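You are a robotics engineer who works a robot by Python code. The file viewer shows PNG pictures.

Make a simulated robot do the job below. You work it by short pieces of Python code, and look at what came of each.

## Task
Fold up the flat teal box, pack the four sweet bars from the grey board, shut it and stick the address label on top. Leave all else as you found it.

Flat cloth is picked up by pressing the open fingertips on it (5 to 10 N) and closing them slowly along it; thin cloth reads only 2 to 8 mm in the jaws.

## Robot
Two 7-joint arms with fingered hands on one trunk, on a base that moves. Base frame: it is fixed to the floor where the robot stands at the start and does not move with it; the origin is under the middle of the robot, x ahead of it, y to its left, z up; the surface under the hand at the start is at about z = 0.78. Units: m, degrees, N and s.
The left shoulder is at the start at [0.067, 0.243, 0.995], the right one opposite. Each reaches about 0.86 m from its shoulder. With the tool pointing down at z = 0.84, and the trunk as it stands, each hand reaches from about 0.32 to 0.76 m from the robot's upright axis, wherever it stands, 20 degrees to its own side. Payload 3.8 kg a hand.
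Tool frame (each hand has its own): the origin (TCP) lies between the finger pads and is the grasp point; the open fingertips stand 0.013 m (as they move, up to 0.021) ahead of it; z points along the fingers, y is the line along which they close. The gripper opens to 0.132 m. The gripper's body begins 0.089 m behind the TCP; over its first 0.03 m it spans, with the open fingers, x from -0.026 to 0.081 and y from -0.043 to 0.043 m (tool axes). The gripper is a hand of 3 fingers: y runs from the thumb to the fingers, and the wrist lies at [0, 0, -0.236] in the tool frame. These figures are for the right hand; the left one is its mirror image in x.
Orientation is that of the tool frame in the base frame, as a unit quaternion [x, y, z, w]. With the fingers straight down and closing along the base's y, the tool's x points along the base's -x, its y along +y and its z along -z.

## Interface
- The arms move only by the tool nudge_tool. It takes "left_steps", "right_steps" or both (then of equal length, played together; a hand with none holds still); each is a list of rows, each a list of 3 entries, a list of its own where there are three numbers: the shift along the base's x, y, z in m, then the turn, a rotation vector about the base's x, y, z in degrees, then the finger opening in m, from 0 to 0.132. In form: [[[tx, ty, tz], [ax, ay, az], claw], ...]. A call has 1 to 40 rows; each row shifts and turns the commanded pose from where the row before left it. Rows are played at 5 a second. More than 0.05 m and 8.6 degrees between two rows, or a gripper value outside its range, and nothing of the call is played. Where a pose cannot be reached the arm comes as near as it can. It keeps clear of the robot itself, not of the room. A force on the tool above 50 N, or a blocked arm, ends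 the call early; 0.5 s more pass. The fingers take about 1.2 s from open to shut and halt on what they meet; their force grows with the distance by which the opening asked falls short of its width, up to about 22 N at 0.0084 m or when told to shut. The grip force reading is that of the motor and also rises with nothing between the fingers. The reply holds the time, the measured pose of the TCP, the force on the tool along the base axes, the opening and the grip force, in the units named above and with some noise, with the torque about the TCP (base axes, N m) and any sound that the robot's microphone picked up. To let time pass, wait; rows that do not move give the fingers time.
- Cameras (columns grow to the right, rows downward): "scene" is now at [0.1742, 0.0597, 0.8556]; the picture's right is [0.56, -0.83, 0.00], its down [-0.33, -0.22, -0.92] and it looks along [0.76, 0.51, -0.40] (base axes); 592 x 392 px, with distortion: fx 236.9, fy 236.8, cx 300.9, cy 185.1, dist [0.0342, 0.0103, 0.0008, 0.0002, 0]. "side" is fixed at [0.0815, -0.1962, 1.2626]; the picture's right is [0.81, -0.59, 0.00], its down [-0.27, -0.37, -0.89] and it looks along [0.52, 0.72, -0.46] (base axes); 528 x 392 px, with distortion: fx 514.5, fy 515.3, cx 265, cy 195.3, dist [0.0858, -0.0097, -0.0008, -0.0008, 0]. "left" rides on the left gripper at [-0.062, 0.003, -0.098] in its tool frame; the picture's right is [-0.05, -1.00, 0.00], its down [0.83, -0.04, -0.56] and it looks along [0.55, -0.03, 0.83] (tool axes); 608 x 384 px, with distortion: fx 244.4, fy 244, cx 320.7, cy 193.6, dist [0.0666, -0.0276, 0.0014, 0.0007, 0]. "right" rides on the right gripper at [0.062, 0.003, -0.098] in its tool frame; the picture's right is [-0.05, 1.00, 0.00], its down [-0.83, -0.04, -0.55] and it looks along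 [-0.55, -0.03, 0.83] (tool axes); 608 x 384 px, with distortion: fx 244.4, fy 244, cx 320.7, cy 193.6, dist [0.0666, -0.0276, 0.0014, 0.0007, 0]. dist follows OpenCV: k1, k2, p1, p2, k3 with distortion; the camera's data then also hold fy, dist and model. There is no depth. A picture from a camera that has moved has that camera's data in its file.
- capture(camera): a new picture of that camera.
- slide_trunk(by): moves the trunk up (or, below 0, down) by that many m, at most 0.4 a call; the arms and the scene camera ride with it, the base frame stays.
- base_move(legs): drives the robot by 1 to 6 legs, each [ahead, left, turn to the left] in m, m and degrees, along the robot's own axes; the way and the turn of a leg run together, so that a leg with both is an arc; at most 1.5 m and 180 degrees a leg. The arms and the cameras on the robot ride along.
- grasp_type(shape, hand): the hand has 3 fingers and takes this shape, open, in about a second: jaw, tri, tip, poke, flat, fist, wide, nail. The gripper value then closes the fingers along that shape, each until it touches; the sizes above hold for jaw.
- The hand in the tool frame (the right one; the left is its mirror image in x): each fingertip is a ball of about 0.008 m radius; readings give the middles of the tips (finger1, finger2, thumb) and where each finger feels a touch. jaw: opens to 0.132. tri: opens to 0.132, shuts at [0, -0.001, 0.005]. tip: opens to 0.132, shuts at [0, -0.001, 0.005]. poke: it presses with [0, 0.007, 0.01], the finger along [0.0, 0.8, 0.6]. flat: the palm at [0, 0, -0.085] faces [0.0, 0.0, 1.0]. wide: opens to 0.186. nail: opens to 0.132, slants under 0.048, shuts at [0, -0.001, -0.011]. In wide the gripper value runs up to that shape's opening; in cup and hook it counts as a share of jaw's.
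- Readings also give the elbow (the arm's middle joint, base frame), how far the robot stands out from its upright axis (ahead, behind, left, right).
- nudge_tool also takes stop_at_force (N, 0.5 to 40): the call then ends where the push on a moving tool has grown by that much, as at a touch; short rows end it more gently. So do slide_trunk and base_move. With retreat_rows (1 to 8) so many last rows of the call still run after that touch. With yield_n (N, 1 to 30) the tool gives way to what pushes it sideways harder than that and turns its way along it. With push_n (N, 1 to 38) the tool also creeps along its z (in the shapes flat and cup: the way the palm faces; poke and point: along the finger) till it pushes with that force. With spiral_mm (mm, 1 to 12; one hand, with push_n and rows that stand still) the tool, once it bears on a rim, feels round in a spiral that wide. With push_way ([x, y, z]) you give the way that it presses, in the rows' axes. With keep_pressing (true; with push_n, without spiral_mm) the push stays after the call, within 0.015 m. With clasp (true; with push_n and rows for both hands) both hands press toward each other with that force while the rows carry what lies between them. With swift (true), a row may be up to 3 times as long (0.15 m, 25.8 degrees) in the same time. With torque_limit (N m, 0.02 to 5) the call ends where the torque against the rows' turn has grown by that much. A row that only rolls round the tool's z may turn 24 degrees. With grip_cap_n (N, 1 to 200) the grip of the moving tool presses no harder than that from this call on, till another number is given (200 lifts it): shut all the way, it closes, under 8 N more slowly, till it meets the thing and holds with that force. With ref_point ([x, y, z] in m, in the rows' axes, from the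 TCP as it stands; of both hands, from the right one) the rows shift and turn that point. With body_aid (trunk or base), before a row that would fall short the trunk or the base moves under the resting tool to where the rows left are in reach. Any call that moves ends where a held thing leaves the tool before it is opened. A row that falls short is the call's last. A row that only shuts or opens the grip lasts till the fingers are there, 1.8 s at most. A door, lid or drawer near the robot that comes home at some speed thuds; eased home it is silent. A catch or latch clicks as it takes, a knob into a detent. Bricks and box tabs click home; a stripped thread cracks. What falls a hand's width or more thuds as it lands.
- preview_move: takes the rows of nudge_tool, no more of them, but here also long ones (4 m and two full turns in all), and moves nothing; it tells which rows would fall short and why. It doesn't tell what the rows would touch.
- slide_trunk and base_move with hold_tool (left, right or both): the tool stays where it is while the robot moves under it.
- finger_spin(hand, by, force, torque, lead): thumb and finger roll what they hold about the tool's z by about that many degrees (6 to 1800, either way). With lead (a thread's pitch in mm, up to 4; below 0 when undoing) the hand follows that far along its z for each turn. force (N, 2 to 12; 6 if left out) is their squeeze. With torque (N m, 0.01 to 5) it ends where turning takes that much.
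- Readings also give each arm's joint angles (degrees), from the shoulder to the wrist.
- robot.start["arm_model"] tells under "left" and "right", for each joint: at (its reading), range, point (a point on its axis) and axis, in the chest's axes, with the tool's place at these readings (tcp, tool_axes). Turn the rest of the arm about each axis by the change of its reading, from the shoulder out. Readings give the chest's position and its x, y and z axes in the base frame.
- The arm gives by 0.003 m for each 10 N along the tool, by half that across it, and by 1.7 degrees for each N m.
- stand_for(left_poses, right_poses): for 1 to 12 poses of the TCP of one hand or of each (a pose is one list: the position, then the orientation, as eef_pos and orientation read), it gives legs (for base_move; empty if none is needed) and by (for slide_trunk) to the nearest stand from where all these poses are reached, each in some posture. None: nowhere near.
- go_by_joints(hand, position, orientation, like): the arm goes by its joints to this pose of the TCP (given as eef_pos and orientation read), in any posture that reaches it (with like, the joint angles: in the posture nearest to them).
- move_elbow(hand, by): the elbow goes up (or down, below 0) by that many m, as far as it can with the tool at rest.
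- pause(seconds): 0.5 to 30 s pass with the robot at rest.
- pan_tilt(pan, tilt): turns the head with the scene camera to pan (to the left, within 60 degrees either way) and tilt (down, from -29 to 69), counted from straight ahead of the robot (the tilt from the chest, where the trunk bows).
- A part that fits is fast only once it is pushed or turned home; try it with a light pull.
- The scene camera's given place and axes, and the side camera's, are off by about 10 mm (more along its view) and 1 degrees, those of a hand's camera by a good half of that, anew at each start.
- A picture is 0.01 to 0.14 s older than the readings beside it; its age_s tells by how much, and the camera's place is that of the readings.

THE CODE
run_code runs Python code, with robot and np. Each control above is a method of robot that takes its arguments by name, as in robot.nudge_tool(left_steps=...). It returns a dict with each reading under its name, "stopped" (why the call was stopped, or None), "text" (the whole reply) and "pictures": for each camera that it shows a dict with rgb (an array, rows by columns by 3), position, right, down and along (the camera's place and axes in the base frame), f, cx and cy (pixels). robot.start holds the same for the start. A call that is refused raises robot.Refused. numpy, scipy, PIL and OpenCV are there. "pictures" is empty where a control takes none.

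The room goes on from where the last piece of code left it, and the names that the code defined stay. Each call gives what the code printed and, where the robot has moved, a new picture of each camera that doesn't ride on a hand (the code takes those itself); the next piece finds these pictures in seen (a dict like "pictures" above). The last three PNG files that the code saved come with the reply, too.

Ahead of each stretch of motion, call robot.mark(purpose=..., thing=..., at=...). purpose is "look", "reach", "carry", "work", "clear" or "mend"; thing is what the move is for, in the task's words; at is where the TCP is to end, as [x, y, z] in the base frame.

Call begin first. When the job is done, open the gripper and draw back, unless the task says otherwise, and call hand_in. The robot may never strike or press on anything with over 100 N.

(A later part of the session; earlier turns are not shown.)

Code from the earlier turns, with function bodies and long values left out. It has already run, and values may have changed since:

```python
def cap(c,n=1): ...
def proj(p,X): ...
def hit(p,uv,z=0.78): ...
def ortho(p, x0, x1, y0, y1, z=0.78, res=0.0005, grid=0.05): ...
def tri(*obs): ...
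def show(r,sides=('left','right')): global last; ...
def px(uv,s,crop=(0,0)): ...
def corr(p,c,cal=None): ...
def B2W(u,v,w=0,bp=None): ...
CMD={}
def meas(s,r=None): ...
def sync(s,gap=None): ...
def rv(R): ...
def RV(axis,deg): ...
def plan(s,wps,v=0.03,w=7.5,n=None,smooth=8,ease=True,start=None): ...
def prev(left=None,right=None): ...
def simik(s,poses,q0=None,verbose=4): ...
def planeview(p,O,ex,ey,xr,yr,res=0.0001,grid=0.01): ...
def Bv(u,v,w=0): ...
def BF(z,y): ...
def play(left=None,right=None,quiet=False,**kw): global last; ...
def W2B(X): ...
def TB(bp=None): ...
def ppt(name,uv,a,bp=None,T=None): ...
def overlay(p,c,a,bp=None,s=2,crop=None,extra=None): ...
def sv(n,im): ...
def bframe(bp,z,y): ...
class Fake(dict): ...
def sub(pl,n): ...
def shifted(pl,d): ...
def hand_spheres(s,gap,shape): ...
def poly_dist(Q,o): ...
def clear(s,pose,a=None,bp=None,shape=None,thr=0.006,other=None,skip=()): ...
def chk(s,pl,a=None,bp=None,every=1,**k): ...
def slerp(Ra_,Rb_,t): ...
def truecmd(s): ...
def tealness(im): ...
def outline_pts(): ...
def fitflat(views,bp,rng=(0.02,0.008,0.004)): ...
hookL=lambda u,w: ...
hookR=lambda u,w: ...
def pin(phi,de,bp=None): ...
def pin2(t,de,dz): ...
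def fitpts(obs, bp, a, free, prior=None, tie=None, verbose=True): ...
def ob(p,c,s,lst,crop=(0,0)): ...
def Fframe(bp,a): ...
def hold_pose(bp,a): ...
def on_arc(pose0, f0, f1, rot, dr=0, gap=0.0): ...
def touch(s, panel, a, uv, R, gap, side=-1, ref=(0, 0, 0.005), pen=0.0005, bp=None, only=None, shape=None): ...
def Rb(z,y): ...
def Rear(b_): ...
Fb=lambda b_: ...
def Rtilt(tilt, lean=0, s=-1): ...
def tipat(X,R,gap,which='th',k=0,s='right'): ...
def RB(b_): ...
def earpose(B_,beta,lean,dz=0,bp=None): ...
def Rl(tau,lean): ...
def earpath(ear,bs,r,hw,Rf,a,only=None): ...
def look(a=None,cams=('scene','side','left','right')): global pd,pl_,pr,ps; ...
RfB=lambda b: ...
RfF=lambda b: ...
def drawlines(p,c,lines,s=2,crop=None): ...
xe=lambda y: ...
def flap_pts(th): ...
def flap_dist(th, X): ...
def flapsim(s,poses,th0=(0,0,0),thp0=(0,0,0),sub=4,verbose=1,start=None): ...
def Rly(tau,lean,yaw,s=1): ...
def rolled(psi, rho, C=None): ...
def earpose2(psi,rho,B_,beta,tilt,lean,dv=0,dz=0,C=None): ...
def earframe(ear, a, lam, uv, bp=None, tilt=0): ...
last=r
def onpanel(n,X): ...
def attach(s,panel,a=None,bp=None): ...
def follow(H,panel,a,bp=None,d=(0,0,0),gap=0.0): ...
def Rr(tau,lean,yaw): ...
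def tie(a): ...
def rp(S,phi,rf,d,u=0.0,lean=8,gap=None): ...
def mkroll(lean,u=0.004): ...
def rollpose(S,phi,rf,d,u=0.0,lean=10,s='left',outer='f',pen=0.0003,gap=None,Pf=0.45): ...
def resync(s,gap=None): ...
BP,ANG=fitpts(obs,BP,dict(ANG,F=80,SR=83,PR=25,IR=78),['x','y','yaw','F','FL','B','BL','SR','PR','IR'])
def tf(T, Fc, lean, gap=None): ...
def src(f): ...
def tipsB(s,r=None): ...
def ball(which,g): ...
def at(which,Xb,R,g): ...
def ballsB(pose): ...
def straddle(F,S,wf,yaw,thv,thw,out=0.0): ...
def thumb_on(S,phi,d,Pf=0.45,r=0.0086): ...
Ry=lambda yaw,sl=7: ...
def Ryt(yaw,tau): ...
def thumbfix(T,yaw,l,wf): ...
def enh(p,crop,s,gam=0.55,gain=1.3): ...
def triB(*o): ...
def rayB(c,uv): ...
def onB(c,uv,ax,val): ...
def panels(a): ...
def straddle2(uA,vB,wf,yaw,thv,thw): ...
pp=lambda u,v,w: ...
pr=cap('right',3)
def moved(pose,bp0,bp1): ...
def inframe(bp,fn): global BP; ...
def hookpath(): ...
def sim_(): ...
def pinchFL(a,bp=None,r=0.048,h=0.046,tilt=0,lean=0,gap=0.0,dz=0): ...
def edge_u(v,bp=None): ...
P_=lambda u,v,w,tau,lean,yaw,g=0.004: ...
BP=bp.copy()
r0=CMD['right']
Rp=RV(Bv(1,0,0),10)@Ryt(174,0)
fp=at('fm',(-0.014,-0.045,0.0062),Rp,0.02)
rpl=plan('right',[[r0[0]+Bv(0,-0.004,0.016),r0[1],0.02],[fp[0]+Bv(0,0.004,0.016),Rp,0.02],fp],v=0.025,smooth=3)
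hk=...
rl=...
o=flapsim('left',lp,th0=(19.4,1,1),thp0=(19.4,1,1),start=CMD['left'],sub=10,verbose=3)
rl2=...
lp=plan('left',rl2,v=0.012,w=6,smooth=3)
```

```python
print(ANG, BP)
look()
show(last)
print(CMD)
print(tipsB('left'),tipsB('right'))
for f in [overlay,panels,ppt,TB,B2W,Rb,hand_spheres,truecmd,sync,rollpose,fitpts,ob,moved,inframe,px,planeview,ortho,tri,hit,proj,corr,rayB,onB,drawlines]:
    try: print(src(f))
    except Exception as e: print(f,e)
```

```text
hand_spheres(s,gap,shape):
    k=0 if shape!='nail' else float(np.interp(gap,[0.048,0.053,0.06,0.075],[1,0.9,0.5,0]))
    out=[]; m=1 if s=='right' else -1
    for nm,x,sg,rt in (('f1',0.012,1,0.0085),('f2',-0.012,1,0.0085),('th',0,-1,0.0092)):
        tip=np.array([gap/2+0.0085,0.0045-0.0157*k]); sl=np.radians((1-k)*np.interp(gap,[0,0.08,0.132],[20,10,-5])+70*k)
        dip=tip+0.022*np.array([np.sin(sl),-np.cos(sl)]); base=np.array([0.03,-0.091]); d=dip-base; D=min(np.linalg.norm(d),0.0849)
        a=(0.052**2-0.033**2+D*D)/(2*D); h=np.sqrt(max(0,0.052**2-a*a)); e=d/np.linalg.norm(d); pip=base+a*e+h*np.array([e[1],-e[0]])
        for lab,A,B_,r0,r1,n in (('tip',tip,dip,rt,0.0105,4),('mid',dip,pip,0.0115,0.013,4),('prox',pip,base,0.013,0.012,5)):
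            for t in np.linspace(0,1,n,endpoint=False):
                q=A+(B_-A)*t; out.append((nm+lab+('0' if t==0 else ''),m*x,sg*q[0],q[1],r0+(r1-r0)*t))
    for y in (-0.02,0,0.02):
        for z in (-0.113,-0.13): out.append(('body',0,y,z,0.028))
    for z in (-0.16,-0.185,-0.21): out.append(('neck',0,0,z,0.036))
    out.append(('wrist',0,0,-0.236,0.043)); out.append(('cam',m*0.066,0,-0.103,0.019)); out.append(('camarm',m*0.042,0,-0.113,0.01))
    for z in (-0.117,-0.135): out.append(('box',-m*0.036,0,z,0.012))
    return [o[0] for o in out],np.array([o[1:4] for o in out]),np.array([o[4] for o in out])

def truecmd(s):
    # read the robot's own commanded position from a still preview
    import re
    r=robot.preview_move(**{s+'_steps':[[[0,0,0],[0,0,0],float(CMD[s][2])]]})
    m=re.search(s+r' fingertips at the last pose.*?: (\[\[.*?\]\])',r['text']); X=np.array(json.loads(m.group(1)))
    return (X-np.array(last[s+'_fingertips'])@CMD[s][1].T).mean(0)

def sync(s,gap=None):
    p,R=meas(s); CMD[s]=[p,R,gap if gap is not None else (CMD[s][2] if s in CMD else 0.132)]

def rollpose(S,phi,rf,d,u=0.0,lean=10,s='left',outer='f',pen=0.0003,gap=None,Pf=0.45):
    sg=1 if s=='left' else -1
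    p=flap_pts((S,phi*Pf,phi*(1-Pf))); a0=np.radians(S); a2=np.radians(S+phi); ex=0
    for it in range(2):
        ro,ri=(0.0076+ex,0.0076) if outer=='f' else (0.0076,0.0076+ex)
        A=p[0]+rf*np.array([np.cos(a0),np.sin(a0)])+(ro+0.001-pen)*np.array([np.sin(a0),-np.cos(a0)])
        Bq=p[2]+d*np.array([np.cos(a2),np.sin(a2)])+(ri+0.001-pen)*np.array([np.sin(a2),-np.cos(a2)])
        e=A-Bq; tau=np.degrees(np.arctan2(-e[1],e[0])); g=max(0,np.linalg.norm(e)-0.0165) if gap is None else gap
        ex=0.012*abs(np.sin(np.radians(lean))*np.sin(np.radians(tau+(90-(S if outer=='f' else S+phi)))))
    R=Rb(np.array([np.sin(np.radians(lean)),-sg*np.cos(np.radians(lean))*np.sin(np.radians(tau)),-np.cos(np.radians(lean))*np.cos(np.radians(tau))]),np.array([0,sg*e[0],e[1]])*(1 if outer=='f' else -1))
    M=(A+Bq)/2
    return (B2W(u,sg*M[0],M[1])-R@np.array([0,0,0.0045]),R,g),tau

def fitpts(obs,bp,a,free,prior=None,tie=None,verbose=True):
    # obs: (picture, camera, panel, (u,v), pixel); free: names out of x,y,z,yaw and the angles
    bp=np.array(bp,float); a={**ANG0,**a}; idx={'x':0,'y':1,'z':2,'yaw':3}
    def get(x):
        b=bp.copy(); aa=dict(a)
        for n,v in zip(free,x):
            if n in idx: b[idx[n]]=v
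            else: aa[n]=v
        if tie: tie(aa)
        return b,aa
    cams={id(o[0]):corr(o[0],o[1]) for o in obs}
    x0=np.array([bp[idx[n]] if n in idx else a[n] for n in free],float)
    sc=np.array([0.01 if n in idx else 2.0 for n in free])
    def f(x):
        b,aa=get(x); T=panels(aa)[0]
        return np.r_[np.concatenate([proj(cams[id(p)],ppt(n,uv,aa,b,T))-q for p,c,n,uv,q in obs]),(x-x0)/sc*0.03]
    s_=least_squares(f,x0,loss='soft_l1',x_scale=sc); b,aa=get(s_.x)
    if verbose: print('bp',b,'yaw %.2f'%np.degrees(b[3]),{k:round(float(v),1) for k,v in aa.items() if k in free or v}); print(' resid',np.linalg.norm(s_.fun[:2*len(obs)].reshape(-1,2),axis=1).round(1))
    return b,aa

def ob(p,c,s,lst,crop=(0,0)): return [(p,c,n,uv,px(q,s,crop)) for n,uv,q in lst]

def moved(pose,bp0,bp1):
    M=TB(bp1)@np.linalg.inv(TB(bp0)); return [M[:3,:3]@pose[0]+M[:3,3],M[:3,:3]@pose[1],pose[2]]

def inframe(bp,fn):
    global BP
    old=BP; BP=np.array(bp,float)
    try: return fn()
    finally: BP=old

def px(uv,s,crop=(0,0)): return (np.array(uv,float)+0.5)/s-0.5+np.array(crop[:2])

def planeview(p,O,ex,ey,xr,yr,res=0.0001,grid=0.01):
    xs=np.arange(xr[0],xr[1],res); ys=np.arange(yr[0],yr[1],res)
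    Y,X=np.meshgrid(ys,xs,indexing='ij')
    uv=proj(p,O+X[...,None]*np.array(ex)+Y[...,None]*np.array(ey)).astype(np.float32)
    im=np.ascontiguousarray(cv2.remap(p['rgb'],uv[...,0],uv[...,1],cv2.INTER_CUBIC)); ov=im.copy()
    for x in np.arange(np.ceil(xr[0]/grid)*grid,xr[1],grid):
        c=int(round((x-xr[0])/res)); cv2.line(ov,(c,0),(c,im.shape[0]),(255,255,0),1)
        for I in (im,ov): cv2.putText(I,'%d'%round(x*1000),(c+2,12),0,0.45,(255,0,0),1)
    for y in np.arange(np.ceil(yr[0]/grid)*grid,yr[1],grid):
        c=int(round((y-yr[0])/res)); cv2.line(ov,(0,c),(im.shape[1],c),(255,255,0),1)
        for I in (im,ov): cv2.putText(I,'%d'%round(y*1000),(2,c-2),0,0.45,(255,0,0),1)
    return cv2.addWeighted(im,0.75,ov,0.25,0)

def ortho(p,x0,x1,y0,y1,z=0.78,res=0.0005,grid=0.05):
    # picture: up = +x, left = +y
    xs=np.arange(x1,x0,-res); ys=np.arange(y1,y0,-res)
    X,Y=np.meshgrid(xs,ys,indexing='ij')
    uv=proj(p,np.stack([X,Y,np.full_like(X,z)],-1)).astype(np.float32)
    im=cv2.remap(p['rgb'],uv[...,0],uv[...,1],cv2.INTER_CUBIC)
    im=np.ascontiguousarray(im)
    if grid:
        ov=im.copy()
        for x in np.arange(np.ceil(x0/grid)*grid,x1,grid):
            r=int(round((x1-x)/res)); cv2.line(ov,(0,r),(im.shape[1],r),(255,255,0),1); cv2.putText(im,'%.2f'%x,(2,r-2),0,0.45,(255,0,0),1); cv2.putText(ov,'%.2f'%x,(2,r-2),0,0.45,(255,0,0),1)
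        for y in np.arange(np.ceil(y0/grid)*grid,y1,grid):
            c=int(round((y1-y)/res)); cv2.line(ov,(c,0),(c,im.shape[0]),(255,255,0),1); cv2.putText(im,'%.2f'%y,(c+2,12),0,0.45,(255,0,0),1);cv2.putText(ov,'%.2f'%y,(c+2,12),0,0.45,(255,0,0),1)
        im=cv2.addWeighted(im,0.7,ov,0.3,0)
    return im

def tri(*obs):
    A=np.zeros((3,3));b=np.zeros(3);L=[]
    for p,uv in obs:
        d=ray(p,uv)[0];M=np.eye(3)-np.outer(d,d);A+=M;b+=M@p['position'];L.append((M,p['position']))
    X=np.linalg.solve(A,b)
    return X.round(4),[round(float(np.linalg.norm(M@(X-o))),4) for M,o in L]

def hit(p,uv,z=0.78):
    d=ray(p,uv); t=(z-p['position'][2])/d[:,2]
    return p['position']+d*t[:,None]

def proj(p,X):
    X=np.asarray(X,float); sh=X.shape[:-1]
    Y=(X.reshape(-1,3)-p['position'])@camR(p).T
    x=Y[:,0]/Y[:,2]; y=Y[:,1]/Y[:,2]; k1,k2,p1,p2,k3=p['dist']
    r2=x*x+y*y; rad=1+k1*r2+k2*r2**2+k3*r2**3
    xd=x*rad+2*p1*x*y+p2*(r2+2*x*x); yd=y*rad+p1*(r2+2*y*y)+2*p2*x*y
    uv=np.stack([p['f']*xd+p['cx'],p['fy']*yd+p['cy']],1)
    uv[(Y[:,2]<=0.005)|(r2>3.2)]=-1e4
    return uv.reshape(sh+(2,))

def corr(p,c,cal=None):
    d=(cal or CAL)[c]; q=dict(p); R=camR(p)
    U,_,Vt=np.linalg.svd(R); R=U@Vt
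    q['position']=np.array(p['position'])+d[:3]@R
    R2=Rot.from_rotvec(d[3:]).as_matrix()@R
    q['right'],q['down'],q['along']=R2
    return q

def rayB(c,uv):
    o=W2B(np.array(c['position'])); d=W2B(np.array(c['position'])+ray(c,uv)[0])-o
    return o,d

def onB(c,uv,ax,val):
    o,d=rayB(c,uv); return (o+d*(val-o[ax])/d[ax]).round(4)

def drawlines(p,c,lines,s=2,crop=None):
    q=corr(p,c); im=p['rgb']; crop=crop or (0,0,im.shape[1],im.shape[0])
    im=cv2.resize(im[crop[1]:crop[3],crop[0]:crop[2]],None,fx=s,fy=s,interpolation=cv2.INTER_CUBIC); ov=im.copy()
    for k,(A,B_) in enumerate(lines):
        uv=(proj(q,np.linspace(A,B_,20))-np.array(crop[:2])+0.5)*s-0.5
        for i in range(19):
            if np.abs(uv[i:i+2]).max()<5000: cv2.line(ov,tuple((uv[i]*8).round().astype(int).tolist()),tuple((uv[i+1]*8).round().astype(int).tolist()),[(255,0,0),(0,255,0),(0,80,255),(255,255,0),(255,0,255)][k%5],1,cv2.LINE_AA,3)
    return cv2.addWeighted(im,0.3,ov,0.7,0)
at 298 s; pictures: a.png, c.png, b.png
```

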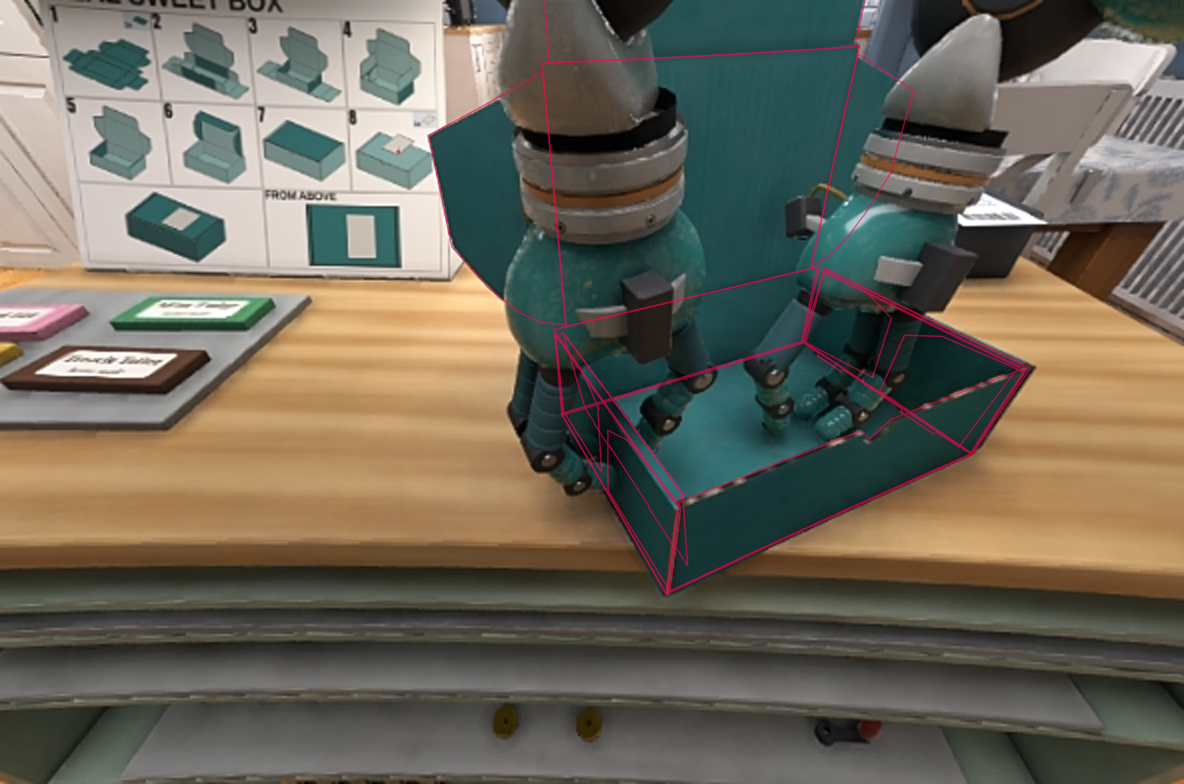

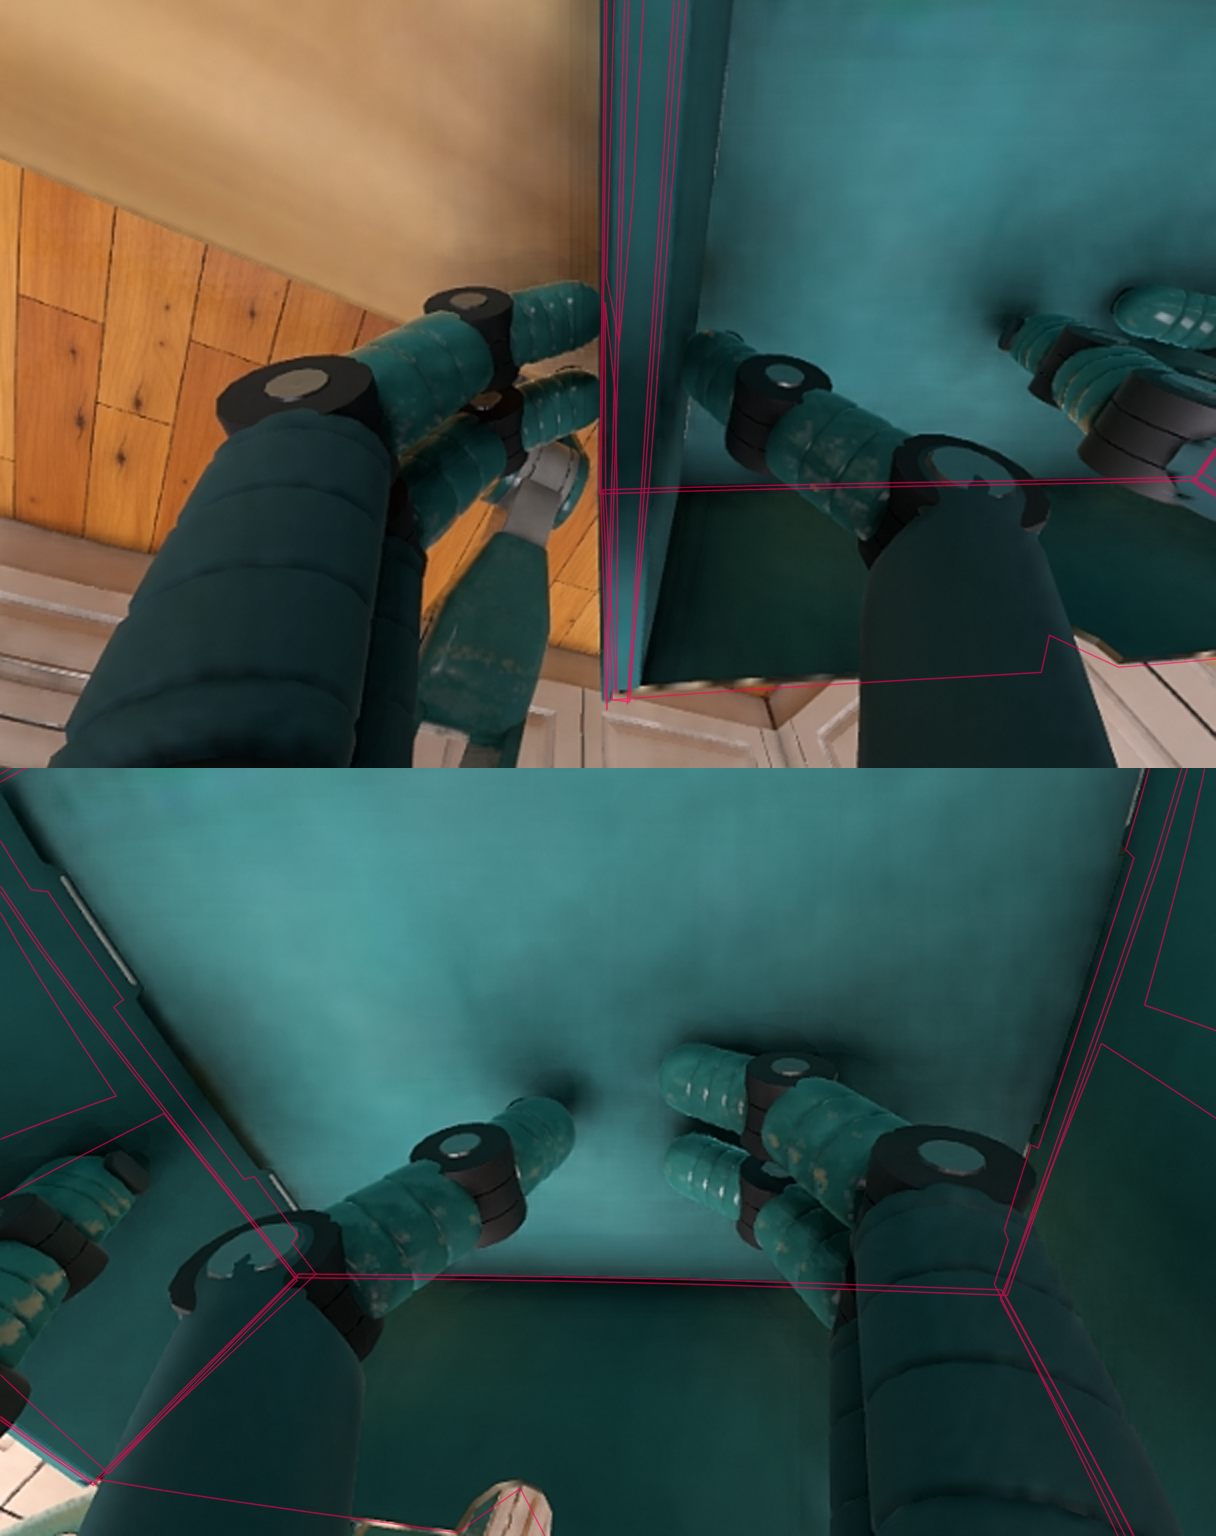

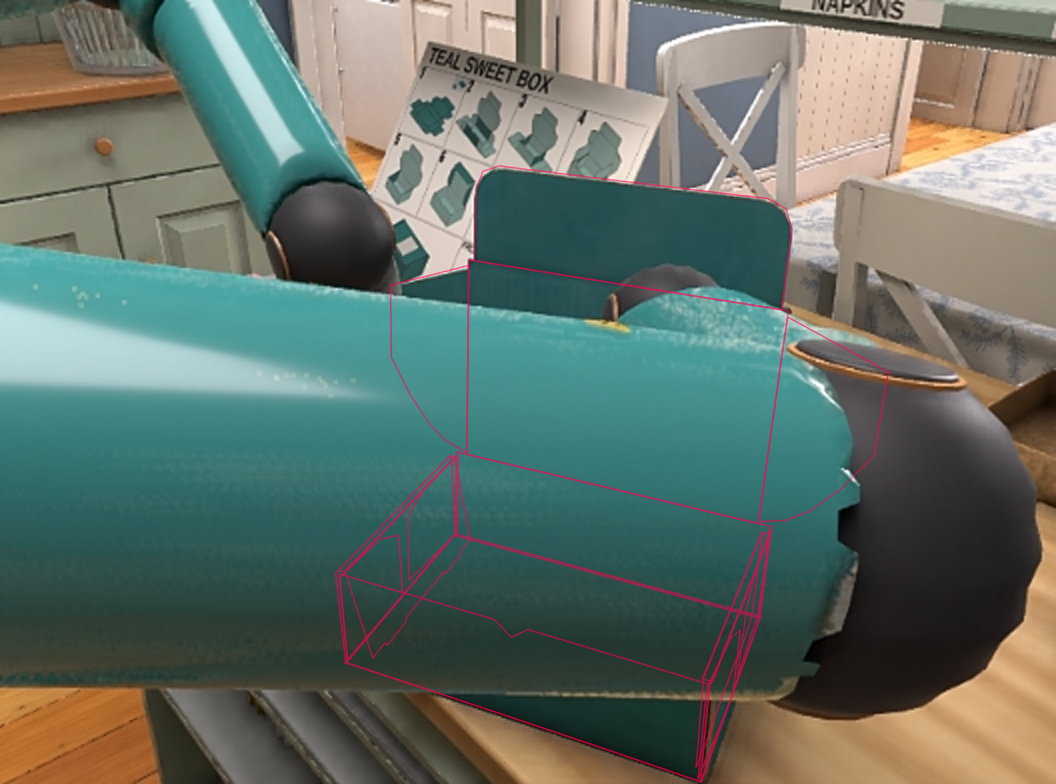

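```python
print(ANG, BP)
show(last)
print({k:(v[0].round(4),round(v[2],4)) for k,v in CMD.items()})
print(tipsB('left').round(4),tipsB('right').round(4))
print(truecmd('left'),truecmd('right'))
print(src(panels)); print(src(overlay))
```

```text
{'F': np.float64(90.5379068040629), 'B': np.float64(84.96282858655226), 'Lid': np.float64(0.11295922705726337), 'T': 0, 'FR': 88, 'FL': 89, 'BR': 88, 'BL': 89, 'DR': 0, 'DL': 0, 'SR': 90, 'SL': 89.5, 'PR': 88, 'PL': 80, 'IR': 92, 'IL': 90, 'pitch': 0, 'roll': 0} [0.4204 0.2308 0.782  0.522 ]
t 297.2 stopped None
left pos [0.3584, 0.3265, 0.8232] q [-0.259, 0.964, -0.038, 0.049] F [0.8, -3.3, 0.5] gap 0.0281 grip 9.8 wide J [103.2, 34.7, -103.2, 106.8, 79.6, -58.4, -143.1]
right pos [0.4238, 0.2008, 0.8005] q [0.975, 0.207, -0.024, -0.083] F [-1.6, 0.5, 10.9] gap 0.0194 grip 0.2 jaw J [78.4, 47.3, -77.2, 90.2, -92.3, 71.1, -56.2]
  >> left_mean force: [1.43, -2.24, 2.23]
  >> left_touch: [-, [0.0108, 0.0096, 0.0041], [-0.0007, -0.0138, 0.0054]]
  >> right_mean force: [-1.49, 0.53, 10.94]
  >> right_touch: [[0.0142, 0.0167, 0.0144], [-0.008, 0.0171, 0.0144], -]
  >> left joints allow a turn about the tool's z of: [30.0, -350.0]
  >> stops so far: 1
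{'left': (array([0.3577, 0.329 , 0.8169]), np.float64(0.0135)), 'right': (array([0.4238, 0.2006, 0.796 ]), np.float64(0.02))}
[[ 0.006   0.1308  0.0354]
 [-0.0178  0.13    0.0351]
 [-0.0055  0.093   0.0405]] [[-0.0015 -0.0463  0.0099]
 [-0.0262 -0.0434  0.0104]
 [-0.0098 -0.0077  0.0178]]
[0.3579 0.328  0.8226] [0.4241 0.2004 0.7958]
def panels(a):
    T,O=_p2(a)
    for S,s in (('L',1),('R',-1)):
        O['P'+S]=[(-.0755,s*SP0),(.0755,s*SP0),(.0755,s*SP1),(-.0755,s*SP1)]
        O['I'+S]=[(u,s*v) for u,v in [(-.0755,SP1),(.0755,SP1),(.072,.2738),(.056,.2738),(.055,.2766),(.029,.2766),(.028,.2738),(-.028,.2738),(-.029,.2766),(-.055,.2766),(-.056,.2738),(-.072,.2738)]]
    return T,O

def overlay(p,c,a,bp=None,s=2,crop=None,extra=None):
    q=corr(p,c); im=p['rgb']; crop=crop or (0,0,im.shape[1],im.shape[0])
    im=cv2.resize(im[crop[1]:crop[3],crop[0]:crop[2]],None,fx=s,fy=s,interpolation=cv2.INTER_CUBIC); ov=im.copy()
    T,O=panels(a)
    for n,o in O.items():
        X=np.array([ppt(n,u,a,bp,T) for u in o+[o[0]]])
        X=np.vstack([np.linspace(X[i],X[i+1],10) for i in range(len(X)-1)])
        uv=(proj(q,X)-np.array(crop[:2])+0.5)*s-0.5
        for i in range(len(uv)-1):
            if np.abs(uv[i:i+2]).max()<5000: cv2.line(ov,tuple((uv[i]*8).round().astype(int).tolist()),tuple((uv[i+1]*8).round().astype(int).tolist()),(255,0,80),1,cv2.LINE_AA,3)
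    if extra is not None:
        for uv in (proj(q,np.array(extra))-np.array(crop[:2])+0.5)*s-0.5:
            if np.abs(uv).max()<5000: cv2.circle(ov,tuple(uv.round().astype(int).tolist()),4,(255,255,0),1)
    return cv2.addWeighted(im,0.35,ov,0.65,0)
at 298 s; pictures: scene, side
```

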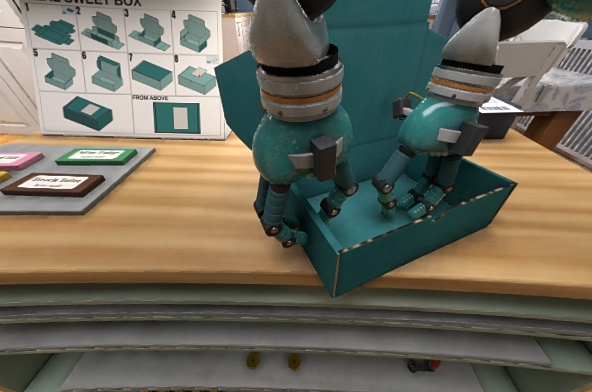

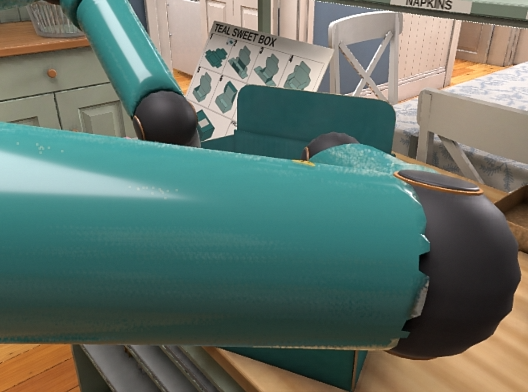

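```python
resync('left',0.0135)
p0,R0,g0=CMD['left']
print(W2B(p0), [ (np.linalg.inv(TB(BP))[:3,:3]@R0[:,i]).round(3) for i in range(3)])
R1=Rl(3,4)
print([ (np.linalg.inv(TB(BP))[:3,:3]@R1[:,i]).round(3) for i in range(3)])
tg=at('fm',(-0.006,0.1308,0.035),R1,0.007)
print(ballsB(tg))
tg=(tg[0],tg[1],0.0)
pl=plan('left',[tg],v=0.003,w=3,ease=False)
print(len(pl)); prev(left=pl)
sv('a.png',enh(pr,(0,0,304,300),4))
```

```text
[-0.0057  0.1154  0.0406] [array([-0.997, -0.007, -0.075]), array([ 0.001,  0.995, -0.099]), array([ 0.075, -0.098, -0.992])]
[array([-0.998,  0.   , -0.07 ]), array([ 0.004,  0.999, -0.052]), array([ 0.07 , -0.052, -0.996])]
[[-0.0177  0.1308  0.0342]
 [ 0.0057  0.1308  0.0358]
 [-0.0061  0.1073  0.0367]]
2
PREVIEW: every row is in reach
left fingertips at the last pose, as now bent (base frame): [[0.359, 0.35, 0.818], [0.338, 0.338, 0.816], [0.365, 0.316, 0.82]]
at 298 s; pictures: scene, side, a.png
```

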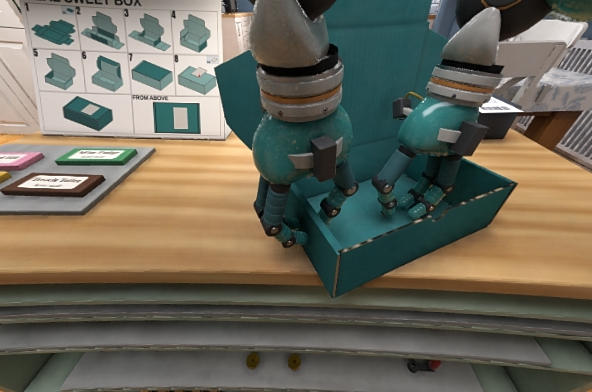

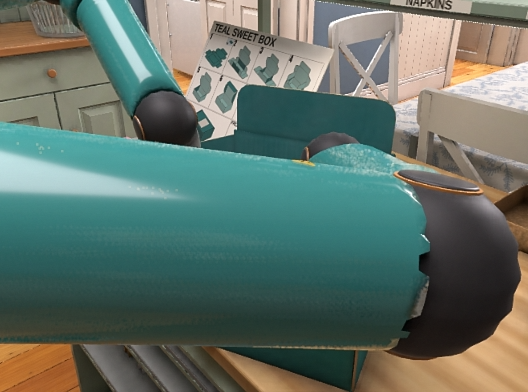

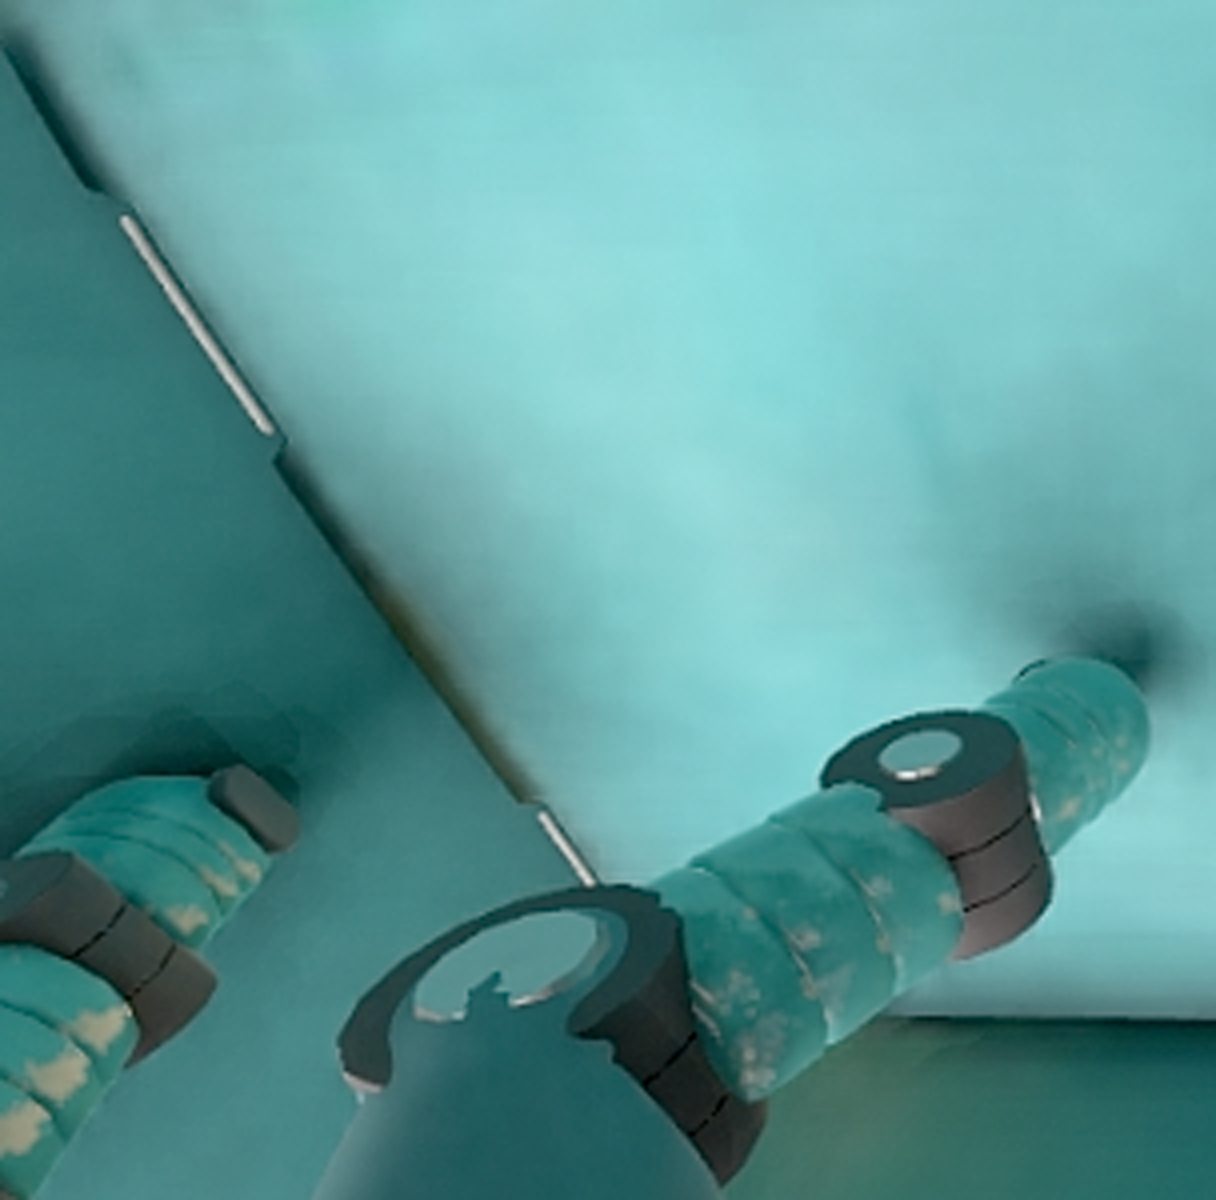

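```python
robot.mark(purpose='work',thing='left inner wall of the teal box',at=tg[0].round(3).tolist())
pl=plan('left',[tg],v=0.003,w=3,n=4,ease=False)
pl=pl+[pl[-1]]*3
r=play(left=pl)
print(tipsB('left').round(4))
look()
sv('b.png',enh(pr,(0,0,304,300),4))
```

```text
t 299.2 stopped None
left pos [0.3562, 0.3289, 0.8235] q [-0.258, 0.965, -0.019, 0.042] F [3.0, -5.0, 2.7] gap 0.0201 grip 21.9 wide J [103.4, 33.8, -103.0, 105.3, 82.2, -60.1, -144.9]
  >> left_mean force: [2.21, -4.62, 2.59]
  >> left_touch: [[-0.0126, 0.0074, 0.0042], [0.0125, 0.0079, 0.0042], [0.0001, -0.0115, 0.0039]]
  >> right_mean force: [-1.48, 0.78, 10.59]
  >> right_touch: [[0.0138, 0.0163, 0.0141], [-0.0079, 0.0166, 0.0138], -]
  >> left joints allow a turn about the tool's z of: [20.0, -340.0]
  >> stops so far: 1
[[ 0.0061  0.1292  0.0376]
 [-0.0183  0.13    0.0355]
 [-0.0067  0.0996  0.0394]]
at 299 s; pictures: scene, side, a.png, c.png, b.png
```

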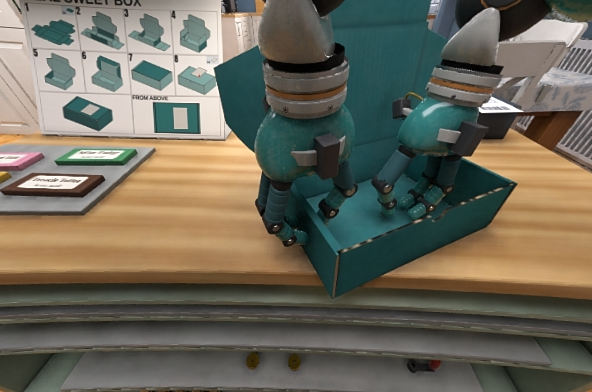

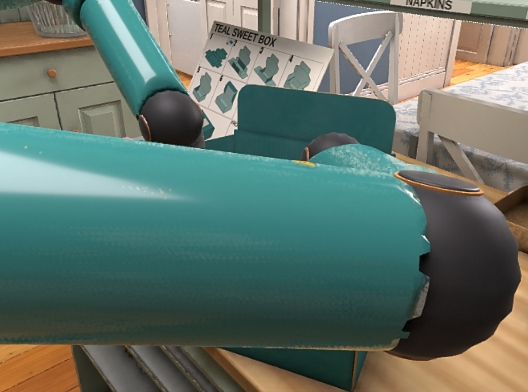

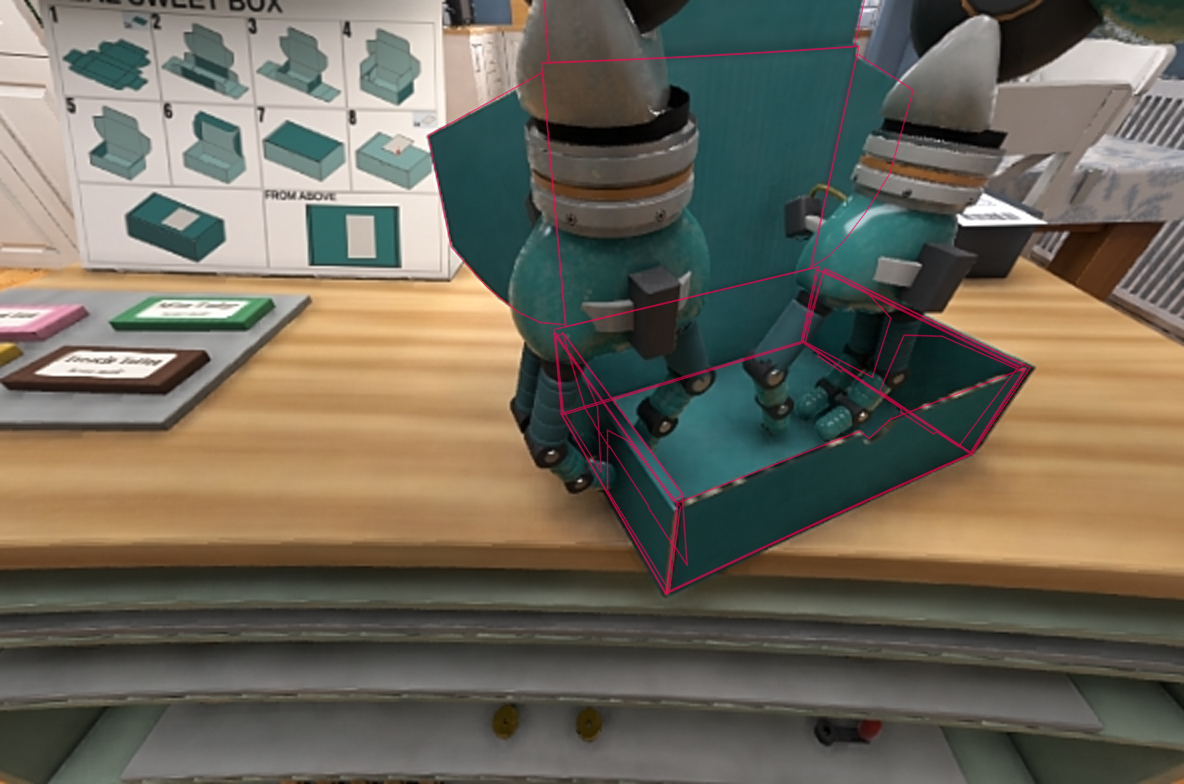

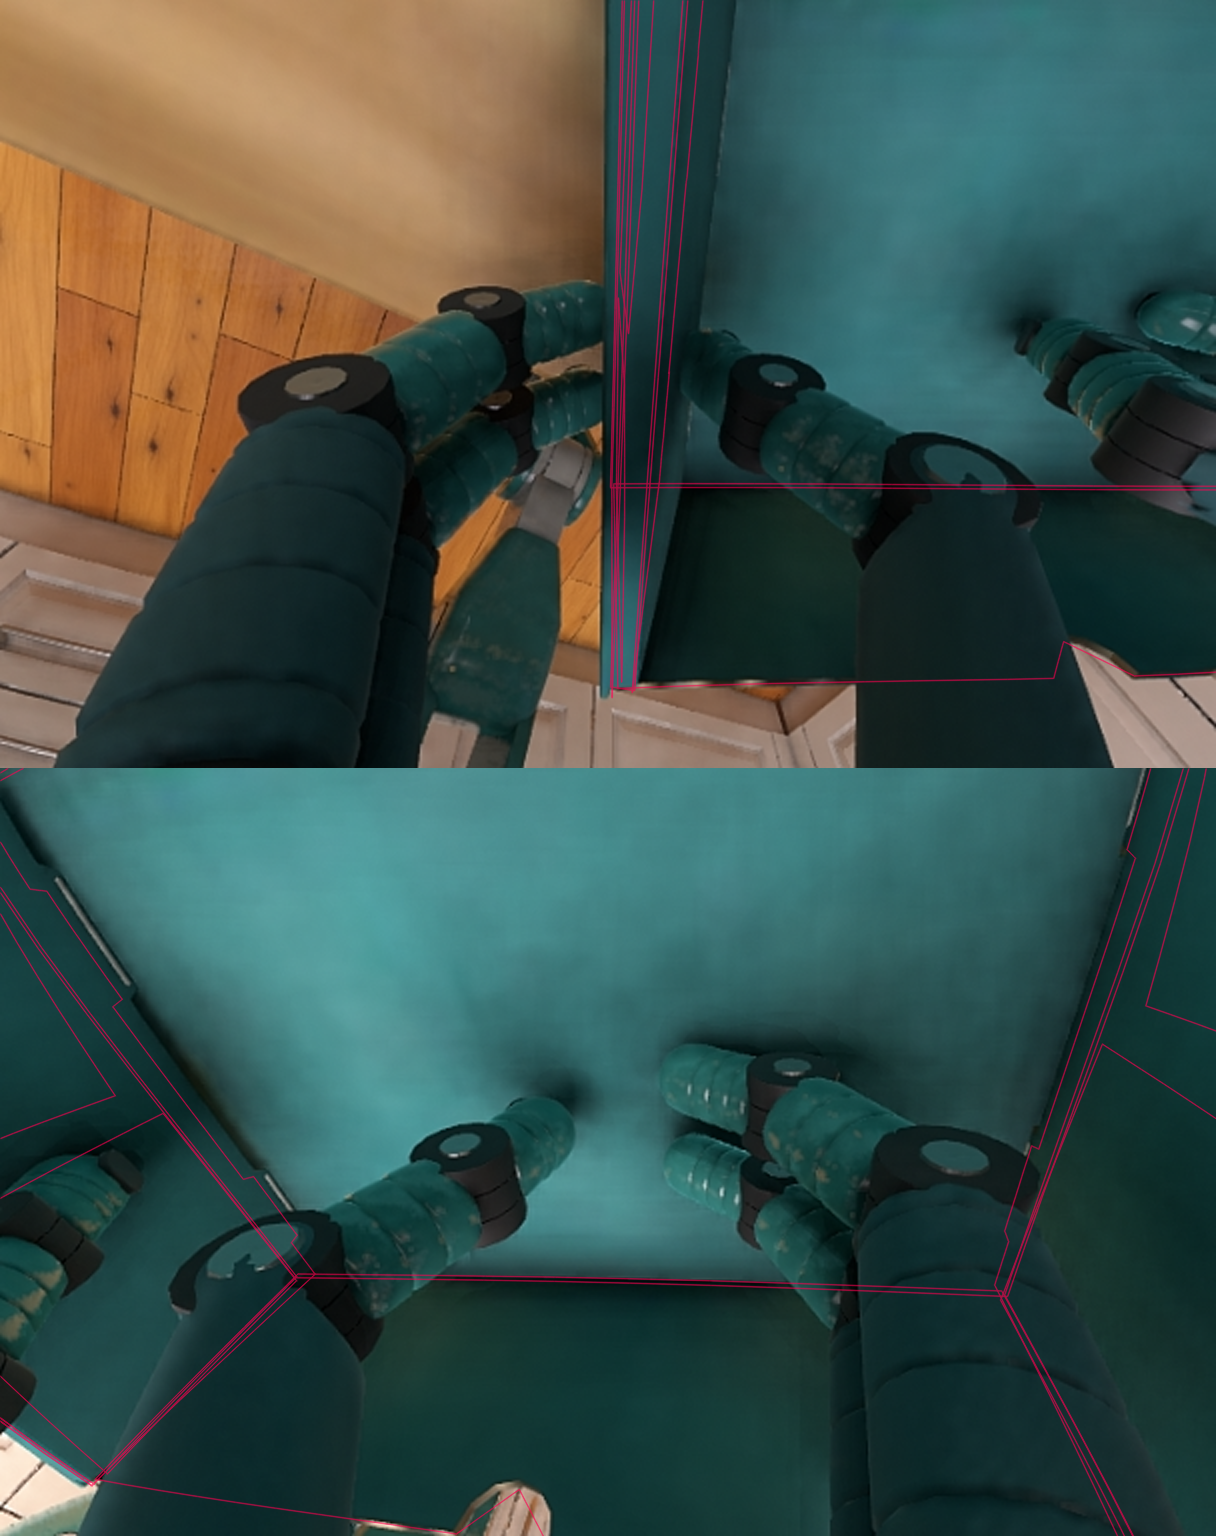

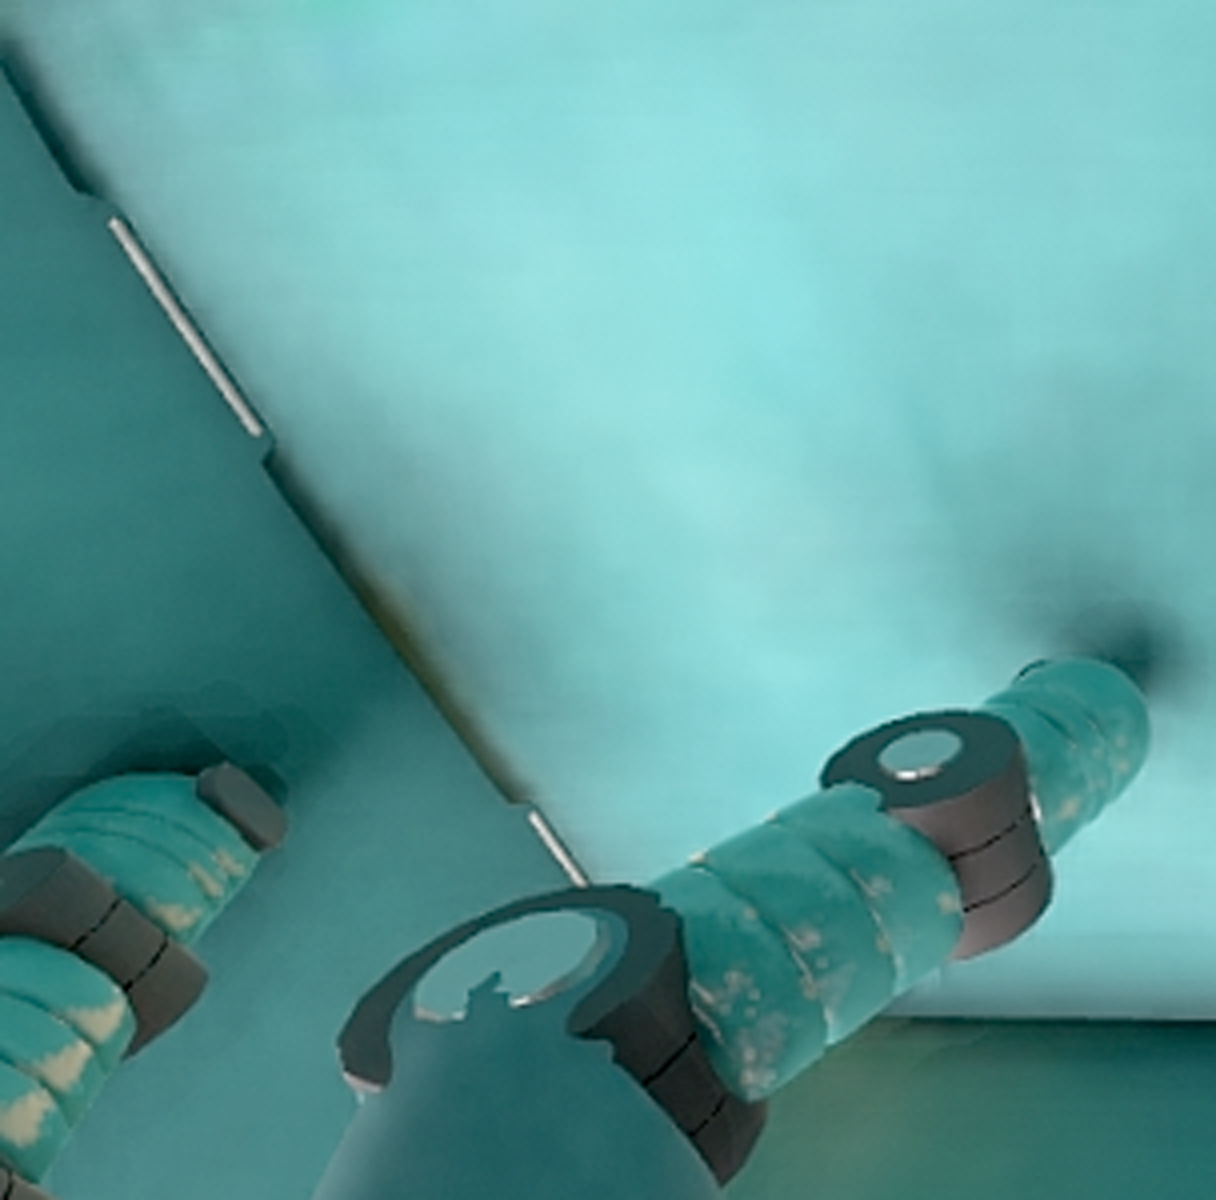

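```python
ps=cap('scene',8); pl_=cap('left',8); pr=cap('right',8)
sv('a.png',enh(ps,(250,150,400,310),7,0.6,1.4))
sv('b.png',np.hstack([enh(pl_,(280,0,400,192),6,0.5,1.5),enh(pl_,(280,192,400,384),6,0.5,1.5)]))
sv('c.png',enh(pr,(0,170,230,384),5,0.5,1.5))
cr=corr(pr,'right'); cl=corr(pl_,'left')
for uv in [(113,221),(258,432),(533,815)]:
    q=px(uv,4)
    print([onB(cr,q,2,w) for w in (0.001,0.004,0.007)])
```

```text
[array([0.0569, 0.0996, 0.001 ]), array([0.0565, 0.0952, 0.004 ]), array([0.0562, 0.0908, 0.007 ])]
[array([0.0322, 0.0994, 0.001 ]), array([0.0326, 0.095 , 0.004 ]), array([0.0329, 0.0907, 0.007 ])]
[array([-0.0293,  0.0997,  0.001 ]), array([-0.0272,  0.0953,  0.004 ]), array([-0.0251,  0.091 ,  0.007 ])]
at 299 s; pictures: a.png, b.png, c.png
```

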